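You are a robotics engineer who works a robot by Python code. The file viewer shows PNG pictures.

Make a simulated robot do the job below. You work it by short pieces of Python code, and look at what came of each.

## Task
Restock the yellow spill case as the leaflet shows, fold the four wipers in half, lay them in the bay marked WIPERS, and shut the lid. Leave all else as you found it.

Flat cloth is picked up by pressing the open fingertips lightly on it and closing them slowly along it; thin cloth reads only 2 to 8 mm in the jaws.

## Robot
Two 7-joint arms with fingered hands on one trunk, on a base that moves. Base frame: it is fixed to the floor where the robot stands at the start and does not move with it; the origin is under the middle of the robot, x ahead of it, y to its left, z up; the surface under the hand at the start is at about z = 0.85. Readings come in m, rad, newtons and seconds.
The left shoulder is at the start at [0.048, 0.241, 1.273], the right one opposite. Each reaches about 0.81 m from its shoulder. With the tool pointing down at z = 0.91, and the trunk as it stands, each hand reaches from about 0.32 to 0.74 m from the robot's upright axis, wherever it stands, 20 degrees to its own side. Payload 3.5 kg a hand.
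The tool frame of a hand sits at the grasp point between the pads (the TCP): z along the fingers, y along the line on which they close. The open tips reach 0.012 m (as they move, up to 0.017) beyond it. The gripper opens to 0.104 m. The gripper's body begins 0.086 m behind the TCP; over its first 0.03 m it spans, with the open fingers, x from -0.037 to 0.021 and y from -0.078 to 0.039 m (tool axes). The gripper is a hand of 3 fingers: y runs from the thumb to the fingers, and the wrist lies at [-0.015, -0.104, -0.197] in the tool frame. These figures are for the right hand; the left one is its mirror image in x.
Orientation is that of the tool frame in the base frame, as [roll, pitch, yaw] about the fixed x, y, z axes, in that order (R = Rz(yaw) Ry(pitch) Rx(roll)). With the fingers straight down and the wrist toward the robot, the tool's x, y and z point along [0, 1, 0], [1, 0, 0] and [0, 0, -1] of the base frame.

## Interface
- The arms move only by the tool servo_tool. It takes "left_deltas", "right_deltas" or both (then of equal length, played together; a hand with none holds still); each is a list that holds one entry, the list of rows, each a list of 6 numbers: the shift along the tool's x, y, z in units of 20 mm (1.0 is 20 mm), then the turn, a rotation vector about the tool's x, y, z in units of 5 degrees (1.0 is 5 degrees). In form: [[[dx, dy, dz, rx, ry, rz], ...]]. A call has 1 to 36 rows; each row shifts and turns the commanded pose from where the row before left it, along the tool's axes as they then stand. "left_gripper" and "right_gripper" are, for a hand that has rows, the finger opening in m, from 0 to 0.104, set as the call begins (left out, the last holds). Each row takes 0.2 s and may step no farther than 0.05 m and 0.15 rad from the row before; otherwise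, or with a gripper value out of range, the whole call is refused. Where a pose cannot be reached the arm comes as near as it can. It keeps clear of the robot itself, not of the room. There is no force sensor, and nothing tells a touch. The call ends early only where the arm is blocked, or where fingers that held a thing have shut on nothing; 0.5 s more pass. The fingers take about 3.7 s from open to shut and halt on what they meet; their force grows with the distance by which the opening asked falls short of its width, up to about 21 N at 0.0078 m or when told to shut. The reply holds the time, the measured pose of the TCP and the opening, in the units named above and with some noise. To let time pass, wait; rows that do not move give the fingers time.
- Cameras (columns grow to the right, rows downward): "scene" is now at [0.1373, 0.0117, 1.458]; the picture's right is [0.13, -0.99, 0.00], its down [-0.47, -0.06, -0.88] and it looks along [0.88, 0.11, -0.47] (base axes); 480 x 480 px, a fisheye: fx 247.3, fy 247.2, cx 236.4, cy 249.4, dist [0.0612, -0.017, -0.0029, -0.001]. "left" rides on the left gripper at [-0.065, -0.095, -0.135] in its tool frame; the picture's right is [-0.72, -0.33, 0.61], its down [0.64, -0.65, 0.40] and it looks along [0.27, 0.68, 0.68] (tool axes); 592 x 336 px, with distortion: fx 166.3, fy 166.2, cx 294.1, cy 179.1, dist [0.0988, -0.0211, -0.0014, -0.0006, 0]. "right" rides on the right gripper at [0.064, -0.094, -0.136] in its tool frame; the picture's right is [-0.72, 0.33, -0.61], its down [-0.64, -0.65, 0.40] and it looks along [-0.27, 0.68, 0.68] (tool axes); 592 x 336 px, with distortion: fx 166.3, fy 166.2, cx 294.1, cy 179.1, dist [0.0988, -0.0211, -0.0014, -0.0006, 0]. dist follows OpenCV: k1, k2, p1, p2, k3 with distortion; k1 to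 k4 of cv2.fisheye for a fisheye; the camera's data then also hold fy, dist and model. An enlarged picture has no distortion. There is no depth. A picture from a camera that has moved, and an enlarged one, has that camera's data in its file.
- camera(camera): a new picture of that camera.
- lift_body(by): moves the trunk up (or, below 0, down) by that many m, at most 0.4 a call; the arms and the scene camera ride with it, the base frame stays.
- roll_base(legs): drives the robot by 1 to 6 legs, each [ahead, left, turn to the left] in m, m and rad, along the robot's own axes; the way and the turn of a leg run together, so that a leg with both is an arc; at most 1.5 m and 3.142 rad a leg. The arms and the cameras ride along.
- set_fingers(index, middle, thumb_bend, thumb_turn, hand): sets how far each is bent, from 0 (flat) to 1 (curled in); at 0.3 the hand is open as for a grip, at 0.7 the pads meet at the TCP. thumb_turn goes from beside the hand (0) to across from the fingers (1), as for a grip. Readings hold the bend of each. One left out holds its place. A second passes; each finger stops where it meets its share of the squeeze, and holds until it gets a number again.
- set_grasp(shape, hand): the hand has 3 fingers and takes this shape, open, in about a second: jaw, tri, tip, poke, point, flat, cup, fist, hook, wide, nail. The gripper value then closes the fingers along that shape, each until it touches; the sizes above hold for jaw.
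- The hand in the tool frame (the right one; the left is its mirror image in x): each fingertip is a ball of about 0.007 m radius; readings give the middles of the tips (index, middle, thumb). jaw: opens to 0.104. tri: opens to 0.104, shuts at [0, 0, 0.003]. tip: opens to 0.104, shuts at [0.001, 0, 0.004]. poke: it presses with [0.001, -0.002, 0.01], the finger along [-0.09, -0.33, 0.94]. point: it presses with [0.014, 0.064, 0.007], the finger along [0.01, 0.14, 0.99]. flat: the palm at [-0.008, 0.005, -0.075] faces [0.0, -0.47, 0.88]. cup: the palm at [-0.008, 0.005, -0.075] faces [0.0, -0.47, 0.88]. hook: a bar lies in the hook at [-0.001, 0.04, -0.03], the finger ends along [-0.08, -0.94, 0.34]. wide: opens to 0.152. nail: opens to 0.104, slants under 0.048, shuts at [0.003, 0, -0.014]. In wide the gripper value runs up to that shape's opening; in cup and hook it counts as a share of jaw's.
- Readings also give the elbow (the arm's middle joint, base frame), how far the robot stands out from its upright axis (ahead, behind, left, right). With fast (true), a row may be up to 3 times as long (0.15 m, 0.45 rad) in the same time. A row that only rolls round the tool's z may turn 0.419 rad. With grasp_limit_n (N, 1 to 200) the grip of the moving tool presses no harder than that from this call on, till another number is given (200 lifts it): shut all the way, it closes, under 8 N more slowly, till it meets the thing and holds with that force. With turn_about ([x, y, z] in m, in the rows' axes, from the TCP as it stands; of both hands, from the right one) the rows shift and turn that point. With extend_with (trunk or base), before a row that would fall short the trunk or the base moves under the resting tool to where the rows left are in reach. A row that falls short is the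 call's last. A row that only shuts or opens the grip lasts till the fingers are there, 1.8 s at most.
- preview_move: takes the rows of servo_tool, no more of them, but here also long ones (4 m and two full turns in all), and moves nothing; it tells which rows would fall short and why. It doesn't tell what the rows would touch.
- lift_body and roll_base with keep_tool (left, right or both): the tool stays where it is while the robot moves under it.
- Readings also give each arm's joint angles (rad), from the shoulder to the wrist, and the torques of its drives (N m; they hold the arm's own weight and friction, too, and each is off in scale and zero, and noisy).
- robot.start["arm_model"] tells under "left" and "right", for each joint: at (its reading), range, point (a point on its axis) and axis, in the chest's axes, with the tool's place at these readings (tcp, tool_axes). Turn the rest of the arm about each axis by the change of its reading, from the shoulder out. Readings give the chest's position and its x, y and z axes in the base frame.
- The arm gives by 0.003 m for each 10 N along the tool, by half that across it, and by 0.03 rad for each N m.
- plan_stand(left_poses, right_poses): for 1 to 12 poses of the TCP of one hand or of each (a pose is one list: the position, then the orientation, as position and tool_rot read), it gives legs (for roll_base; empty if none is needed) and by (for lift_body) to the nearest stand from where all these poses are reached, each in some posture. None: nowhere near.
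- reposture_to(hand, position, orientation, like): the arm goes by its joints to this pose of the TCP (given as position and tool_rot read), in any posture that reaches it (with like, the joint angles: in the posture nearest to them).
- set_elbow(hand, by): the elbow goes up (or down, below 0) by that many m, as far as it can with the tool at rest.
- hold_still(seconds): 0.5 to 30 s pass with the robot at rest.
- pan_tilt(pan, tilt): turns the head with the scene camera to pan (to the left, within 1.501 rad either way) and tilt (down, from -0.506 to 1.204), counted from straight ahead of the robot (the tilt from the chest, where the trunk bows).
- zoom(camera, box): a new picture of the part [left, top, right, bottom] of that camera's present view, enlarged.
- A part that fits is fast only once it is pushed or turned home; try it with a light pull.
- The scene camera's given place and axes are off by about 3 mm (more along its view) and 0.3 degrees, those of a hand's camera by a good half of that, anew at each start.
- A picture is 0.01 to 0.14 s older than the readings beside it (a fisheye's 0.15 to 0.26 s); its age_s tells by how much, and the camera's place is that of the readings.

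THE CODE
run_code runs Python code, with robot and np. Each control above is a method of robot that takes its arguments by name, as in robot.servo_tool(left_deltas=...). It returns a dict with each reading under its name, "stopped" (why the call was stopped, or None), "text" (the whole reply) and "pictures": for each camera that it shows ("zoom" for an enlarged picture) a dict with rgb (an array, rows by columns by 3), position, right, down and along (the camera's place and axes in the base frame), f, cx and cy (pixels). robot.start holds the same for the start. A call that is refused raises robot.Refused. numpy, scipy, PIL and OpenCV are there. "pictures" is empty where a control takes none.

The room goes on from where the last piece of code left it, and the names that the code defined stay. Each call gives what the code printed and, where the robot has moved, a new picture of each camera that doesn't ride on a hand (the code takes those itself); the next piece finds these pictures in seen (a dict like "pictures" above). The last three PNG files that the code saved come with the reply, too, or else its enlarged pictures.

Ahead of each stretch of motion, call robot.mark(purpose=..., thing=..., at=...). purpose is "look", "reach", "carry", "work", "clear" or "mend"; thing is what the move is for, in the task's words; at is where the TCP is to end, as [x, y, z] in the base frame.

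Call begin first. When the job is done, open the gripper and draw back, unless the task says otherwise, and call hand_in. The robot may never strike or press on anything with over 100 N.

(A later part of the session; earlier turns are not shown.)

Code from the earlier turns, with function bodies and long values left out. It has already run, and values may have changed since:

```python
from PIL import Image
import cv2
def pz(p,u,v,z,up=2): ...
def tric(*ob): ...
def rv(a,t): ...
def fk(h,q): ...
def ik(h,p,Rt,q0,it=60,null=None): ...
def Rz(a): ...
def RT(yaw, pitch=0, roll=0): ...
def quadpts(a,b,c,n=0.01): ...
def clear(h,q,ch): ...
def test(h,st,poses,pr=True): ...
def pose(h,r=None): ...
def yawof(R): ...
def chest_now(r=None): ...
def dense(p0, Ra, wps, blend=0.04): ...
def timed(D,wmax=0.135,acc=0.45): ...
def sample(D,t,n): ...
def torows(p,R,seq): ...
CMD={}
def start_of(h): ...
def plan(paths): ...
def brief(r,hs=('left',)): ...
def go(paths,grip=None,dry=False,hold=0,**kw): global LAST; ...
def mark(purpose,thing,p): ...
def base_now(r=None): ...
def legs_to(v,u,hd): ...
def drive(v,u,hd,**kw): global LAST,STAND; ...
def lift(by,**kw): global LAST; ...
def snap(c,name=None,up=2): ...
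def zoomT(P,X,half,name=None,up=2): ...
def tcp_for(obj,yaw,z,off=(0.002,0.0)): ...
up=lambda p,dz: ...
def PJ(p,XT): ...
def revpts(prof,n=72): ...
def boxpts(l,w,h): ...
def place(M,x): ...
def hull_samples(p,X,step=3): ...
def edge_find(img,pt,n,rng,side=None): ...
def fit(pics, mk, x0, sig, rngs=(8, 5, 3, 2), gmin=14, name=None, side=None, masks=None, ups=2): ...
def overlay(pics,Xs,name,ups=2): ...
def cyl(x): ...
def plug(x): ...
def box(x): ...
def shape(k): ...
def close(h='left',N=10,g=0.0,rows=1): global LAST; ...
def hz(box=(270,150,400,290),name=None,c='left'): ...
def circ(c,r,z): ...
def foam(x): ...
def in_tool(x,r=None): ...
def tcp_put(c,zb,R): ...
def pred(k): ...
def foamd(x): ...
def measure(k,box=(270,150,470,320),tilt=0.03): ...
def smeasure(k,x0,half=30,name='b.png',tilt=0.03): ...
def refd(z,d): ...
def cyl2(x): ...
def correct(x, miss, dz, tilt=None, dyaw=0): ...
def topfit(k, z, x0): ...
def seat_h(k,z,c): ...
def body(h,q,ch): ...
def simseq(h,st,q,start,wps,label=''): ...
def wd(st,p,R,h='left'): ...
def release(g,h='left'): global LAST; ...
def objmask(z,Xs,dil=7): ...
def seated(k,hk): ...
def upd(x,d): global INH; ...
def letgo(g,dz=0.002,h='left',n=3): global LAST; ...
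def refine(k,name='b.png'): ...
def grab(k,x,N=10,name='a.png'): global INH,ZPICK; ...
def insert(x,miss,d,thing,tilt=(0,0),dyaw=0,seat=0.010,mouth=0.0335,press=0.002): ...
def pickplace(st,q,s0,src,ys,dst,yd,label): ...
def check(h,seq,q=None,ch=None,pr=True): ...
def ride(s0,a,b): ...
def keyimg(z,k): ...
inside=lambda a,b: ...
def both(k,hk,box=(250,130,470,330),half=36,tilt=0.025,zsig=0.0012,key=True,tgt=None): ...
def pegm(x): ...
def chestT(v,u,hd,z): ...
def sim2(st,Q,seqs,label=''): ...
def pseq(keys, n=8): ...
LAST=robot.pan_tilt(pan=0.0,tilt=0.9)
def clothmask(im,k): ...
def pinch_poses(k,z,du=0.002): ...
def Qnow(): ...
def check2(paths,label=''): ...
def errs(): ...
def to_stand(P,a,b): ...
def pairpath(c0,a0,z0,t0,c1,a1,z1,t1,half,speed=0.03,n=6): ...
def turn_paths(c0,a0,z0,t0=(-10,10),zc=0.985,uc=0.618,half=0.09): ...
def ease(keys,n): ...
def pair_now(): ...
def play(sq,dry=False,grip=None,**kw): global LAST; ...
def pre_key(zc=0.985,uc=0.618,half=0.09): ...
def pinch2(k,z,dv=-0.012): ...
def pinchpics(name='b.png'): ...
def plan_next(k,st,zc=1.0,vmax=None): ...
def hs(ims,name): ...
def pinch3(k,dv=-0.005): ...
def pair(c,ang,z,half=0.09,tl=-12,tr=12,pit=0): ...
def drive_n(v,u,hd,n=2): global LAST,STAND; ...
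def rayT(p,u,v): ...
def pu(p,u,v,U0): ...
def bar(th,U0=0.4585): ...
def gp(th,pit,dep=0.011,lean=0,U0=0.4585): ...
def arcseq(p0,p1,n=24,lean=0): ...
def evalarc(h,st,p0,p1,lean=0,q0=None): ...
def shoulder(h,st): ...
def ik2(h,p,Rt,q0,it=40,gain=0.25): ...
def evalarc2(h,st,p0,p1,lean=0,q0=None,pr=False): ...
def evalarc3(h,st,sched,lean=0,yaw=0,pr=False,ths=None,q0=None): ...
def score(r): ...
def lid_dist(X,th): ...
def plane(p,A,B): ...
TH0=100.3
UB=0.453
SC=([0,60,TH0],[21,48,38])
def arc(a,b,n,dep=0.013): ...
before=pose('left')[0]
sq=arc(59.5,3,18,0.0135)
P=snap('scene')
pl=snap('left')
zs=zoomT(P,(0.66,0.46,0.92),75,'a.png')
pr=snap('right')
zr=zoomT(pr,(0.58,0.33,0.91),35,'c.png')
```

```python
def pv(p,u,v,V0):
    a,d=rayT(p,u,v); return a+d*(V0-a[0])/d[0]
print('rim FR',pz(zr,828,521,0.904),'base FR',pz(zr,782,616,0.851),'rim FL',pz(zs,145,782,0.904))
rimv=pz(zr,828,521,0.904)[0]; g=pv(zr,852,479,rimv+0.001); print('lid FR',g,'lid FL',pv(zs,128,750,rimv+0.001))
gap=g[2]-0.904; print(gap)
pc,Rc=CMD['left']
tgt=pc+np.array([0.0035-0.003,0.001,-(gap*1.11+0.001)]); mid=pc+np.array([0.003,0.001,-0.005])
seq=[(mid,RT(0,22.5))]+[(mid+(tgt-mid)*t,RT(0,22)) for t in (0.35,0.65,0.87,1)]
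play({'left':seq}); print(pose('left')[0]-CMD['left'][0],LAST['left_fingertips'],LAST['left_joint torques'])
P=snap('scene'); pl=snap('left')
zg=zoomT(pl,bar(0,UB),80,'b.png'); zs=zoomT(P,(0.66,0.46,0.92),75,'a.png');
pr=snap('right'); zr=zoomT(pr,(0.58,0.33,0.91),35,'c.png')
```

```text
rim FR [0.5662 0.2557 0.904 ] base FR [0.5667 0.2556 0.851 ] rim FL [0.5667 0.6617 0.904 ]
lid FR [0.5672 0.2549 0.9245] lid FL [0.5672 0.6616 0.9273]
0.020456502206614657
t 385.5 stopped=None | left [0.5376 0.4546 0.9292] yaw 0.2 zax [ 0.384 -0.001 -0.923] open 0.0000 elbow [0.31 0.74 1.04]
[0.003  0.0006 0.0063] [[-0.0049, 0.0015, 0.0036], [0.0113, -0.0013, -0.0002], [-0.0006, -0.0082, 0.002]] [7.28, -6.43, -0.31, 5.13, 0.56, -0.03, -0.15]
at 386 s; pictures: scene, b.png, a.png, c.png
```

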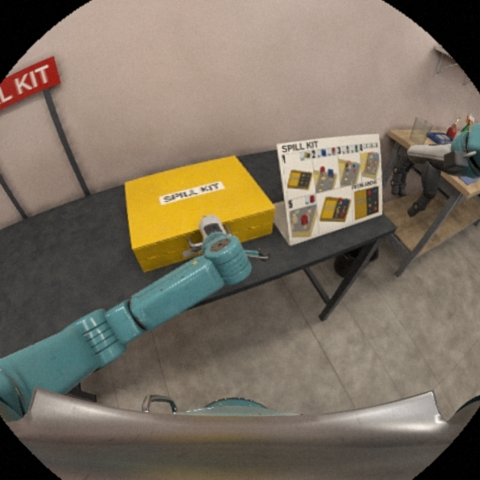

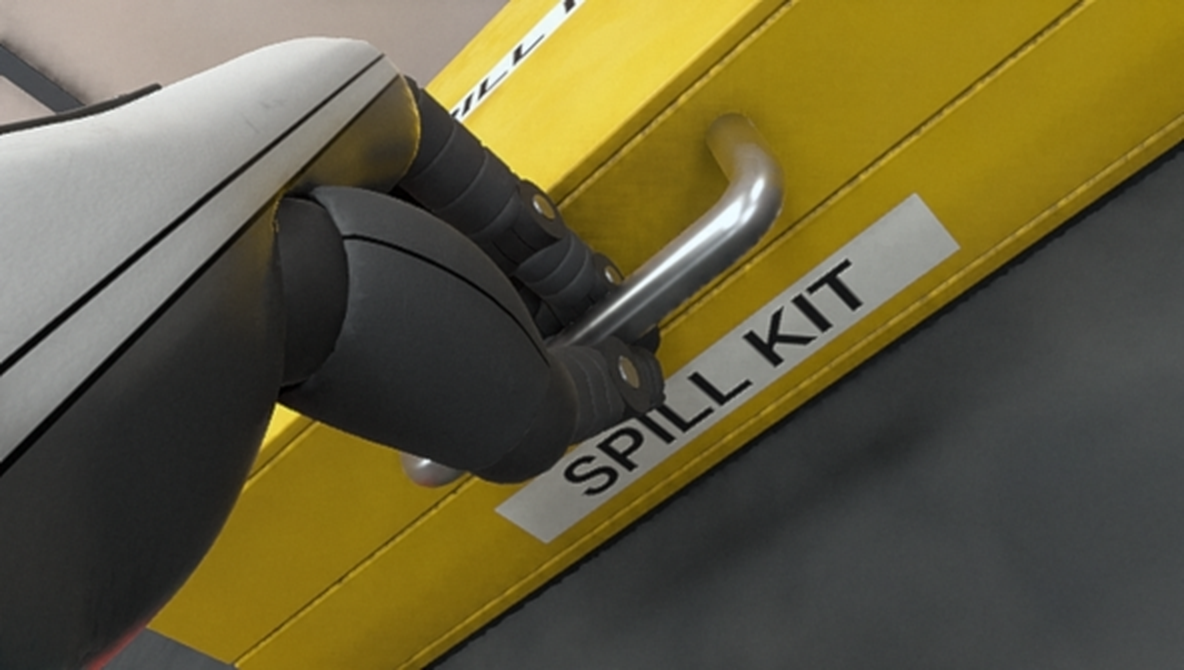

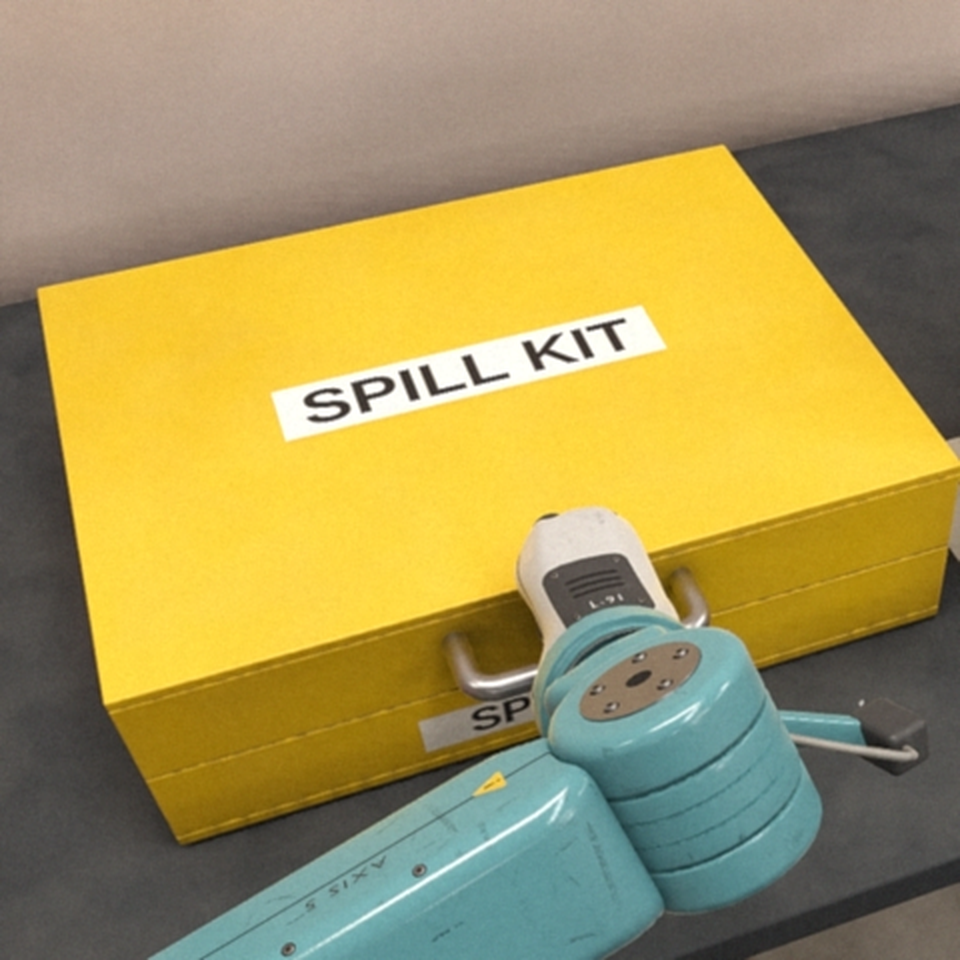

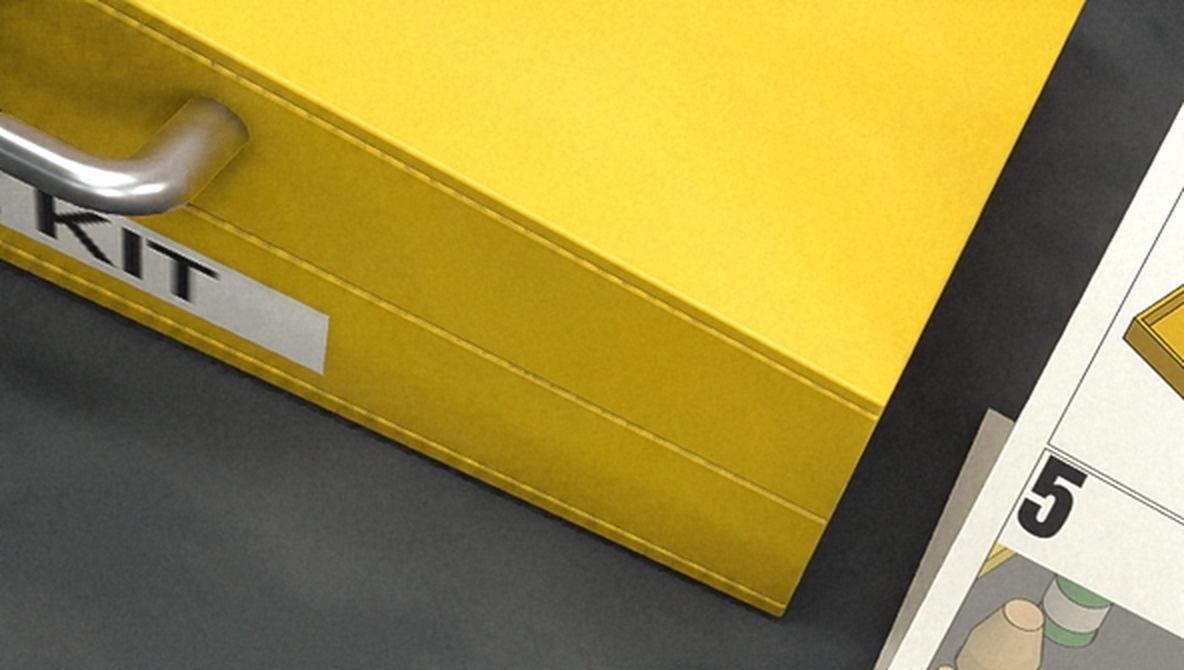

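```python
pc,Rc=CMD['left']; p1=pc+np.array([-0.002,0,0.002])
end=np.array([0.455,0.53,1.07])
mark('clear','lid',end)
play({'left':[(pc+(p1-pc)*t,Rc) for t in (0.3,0.7,1,1,1)]},grip={'left':0.022}); print(LAST['left_fingertips'],pose('left')[0])
pl=snap('left'); zoomT(pl,bar(0,UB),60,'b.png');
```

```text
t 388.0 stopped=None | left [0.5275 0.4536 0.9261] yaw 0.3 zax [ 0.383 -0.001 -0.924] open 0.0198 elbow [0.31 0.74 1.03]
[[-0.0053, 0.0176, 0.004], [0.0111, 0.0183, 0.0039], [-0.0002, -0.0196, 0.003]] [0.5275 0.4536 0.9261]
at 388 s; pictures: scene, b.png
```

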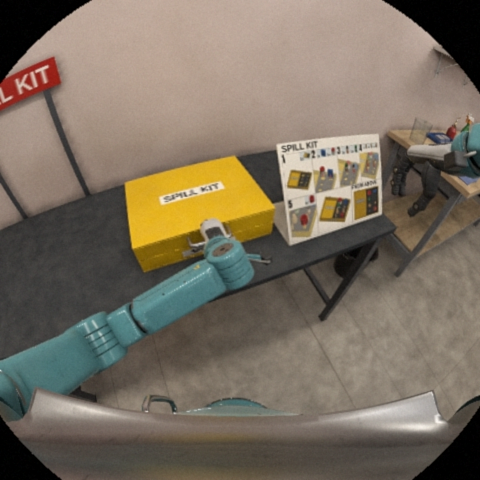

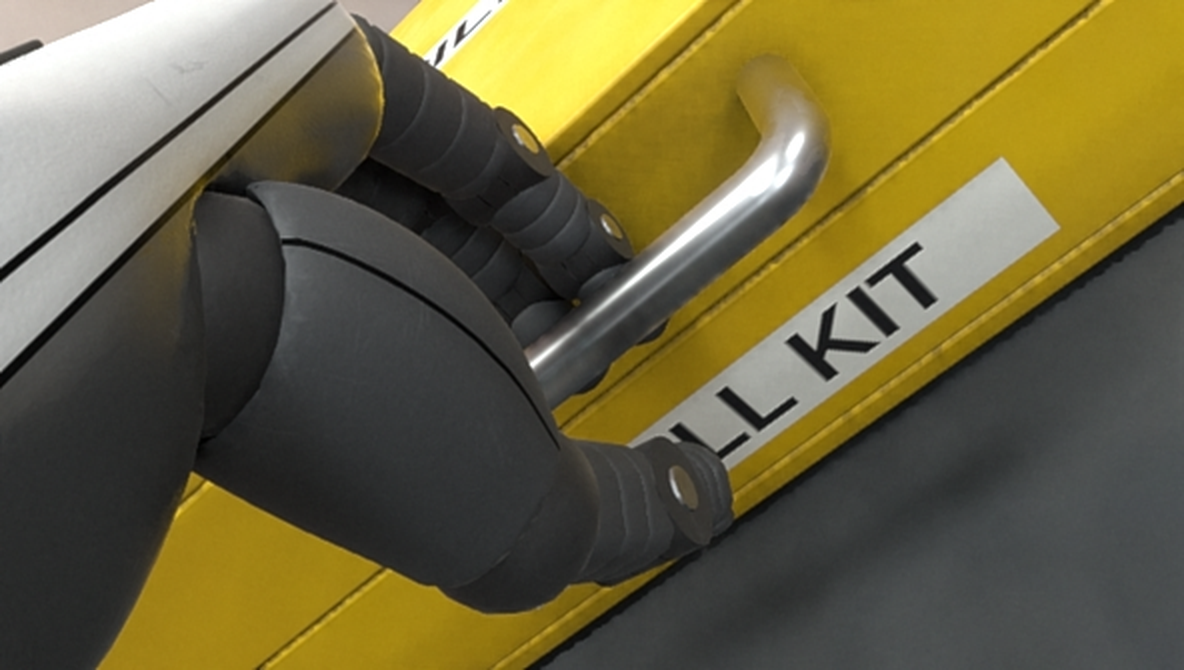

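```python
CMD.pop('left',None); pc,Rc=pose('left')
a=pc+np.array([0.003,0,0.004]); b=pc+np.array([0.003,0,0.05])
go({'left':[(a,Rc,0.006,0.002),(b,Rc,0.018)]})
path=[(np.array([0.49,0.50,1.04]),RT(-6,14),0.035,0.04),(np.array([0.455,0.58,1.09]),RT(-15,5),0.04)]
sq=plan({'left':path}); check('left',sq['left'])
play(sq,grip={'left':0.07})
P=snap('scene','a.png'); zs=zoomT(P,(0.66,0.46,0.92),80,'b.png')
pr=snap('right'); pl=snap('left')
Image.fromarray(cv2.resize(np.vstack([pl['rgb'],pr['rgb']]),None,fx=1.5,fy=1.5,interpolation=cv2.INTER_CUBIC)).save('c.png')
```

```text
t 389.5 stopped=None | left [0.5352 0.4547 0.9764] yaw 0.2 zax [ 0.378  0.002 -0.926] open 0.0209 elbow [0.32 0.74 1.05]
left n 7 ik 0.064 leaf 0.216(0) lid 0.312(0) j6max -1.72 elb [0.4  0.86 1.14] q [ 1.05  0.6  -0.93  2.36  0.56 -1.99  1.27]
t 392.5 stopped=None | left [0.4603 0.5816 1.0908] yaw -15.4 zax [ 0.079 -0.022 -0.997] open 0.0691 elbow [0.43 0.9  1.29]
at 392 s; pictures: scene, a.png, b.png, c.png
```

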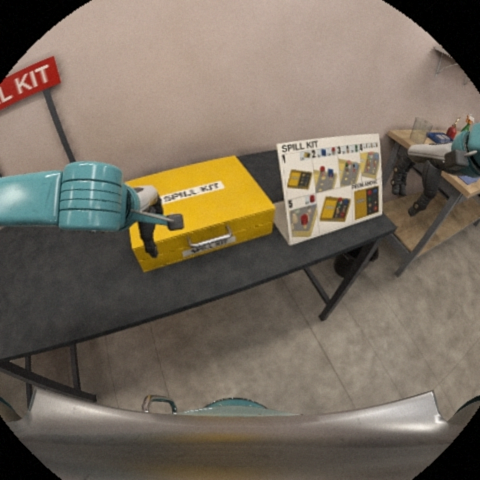

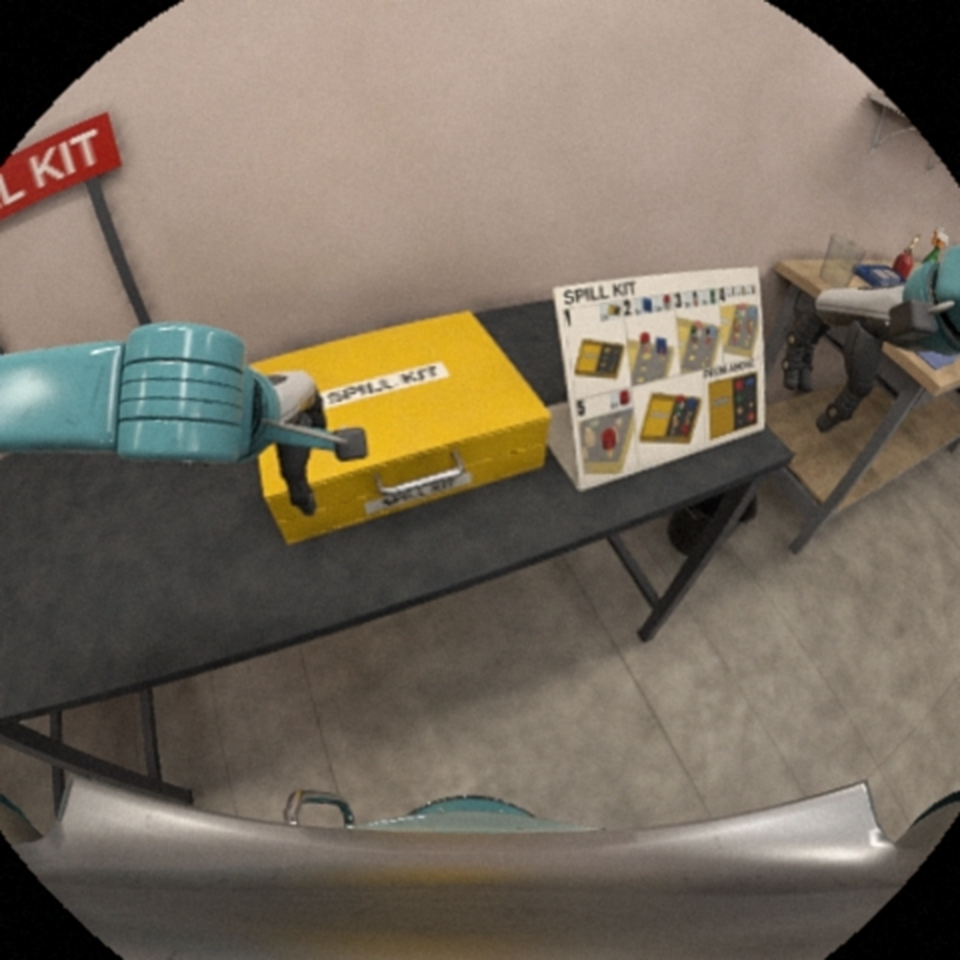

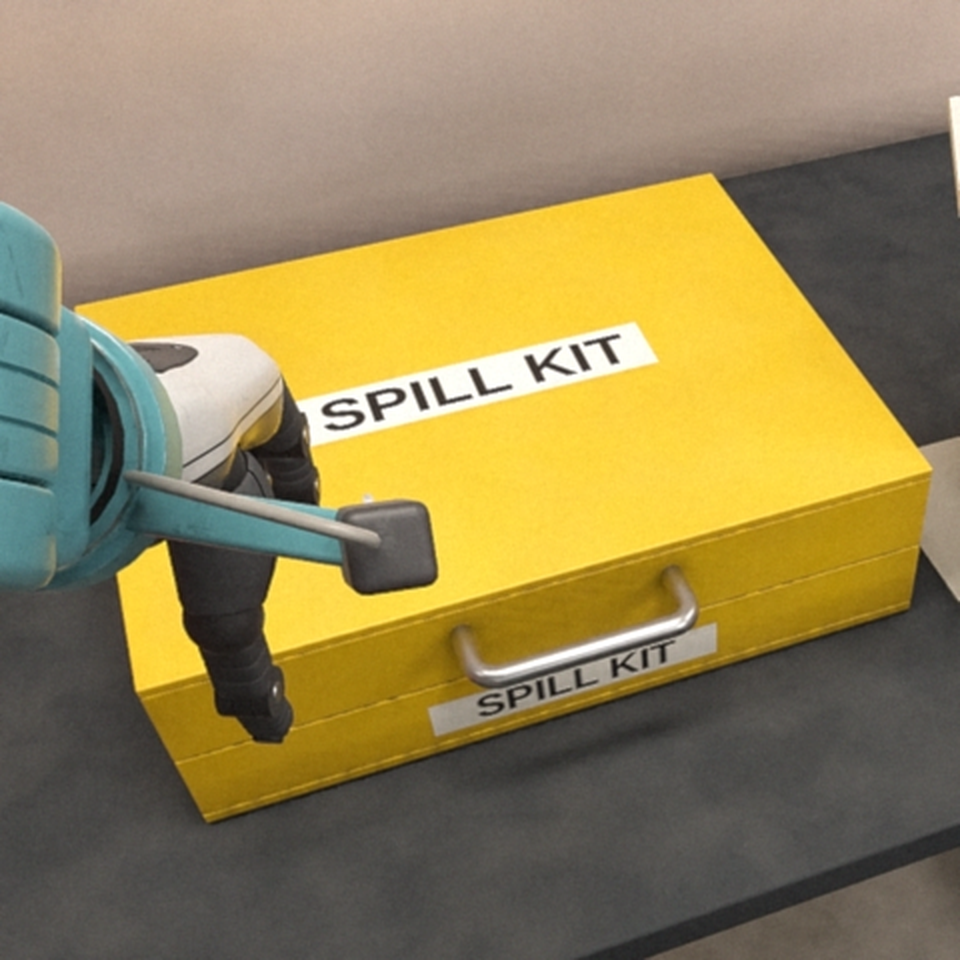

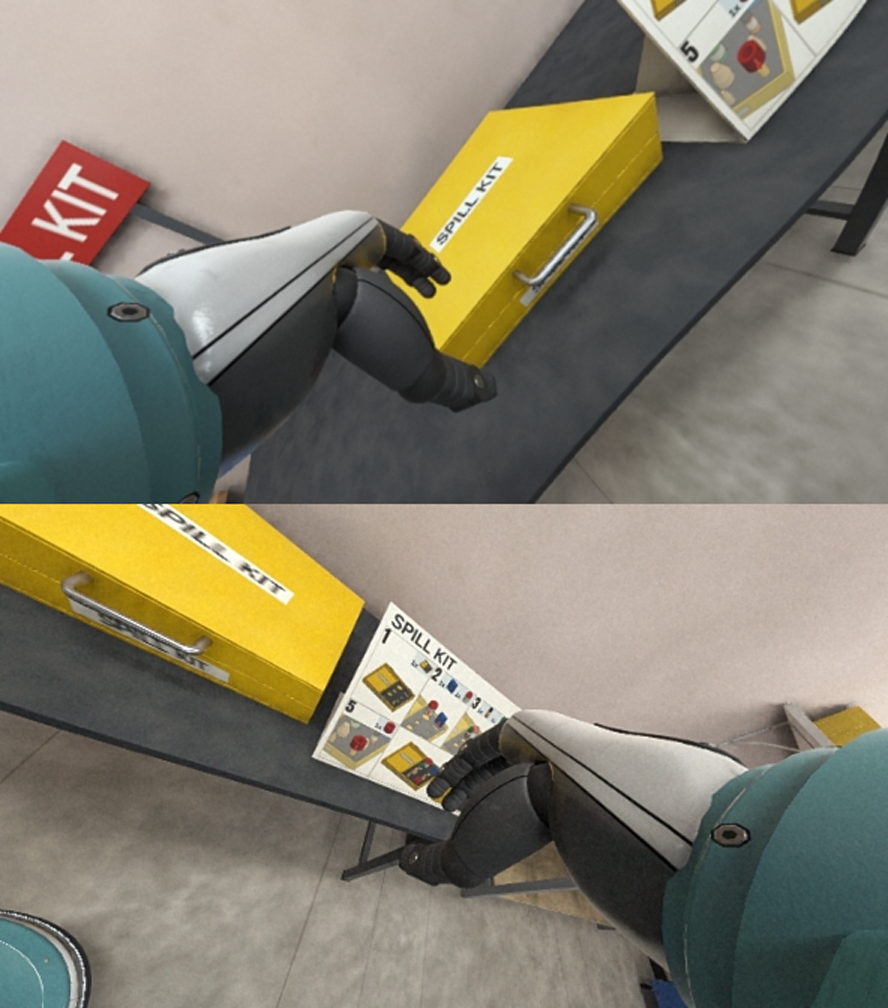

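Request:
hand_in()

```text
Handed in.
```

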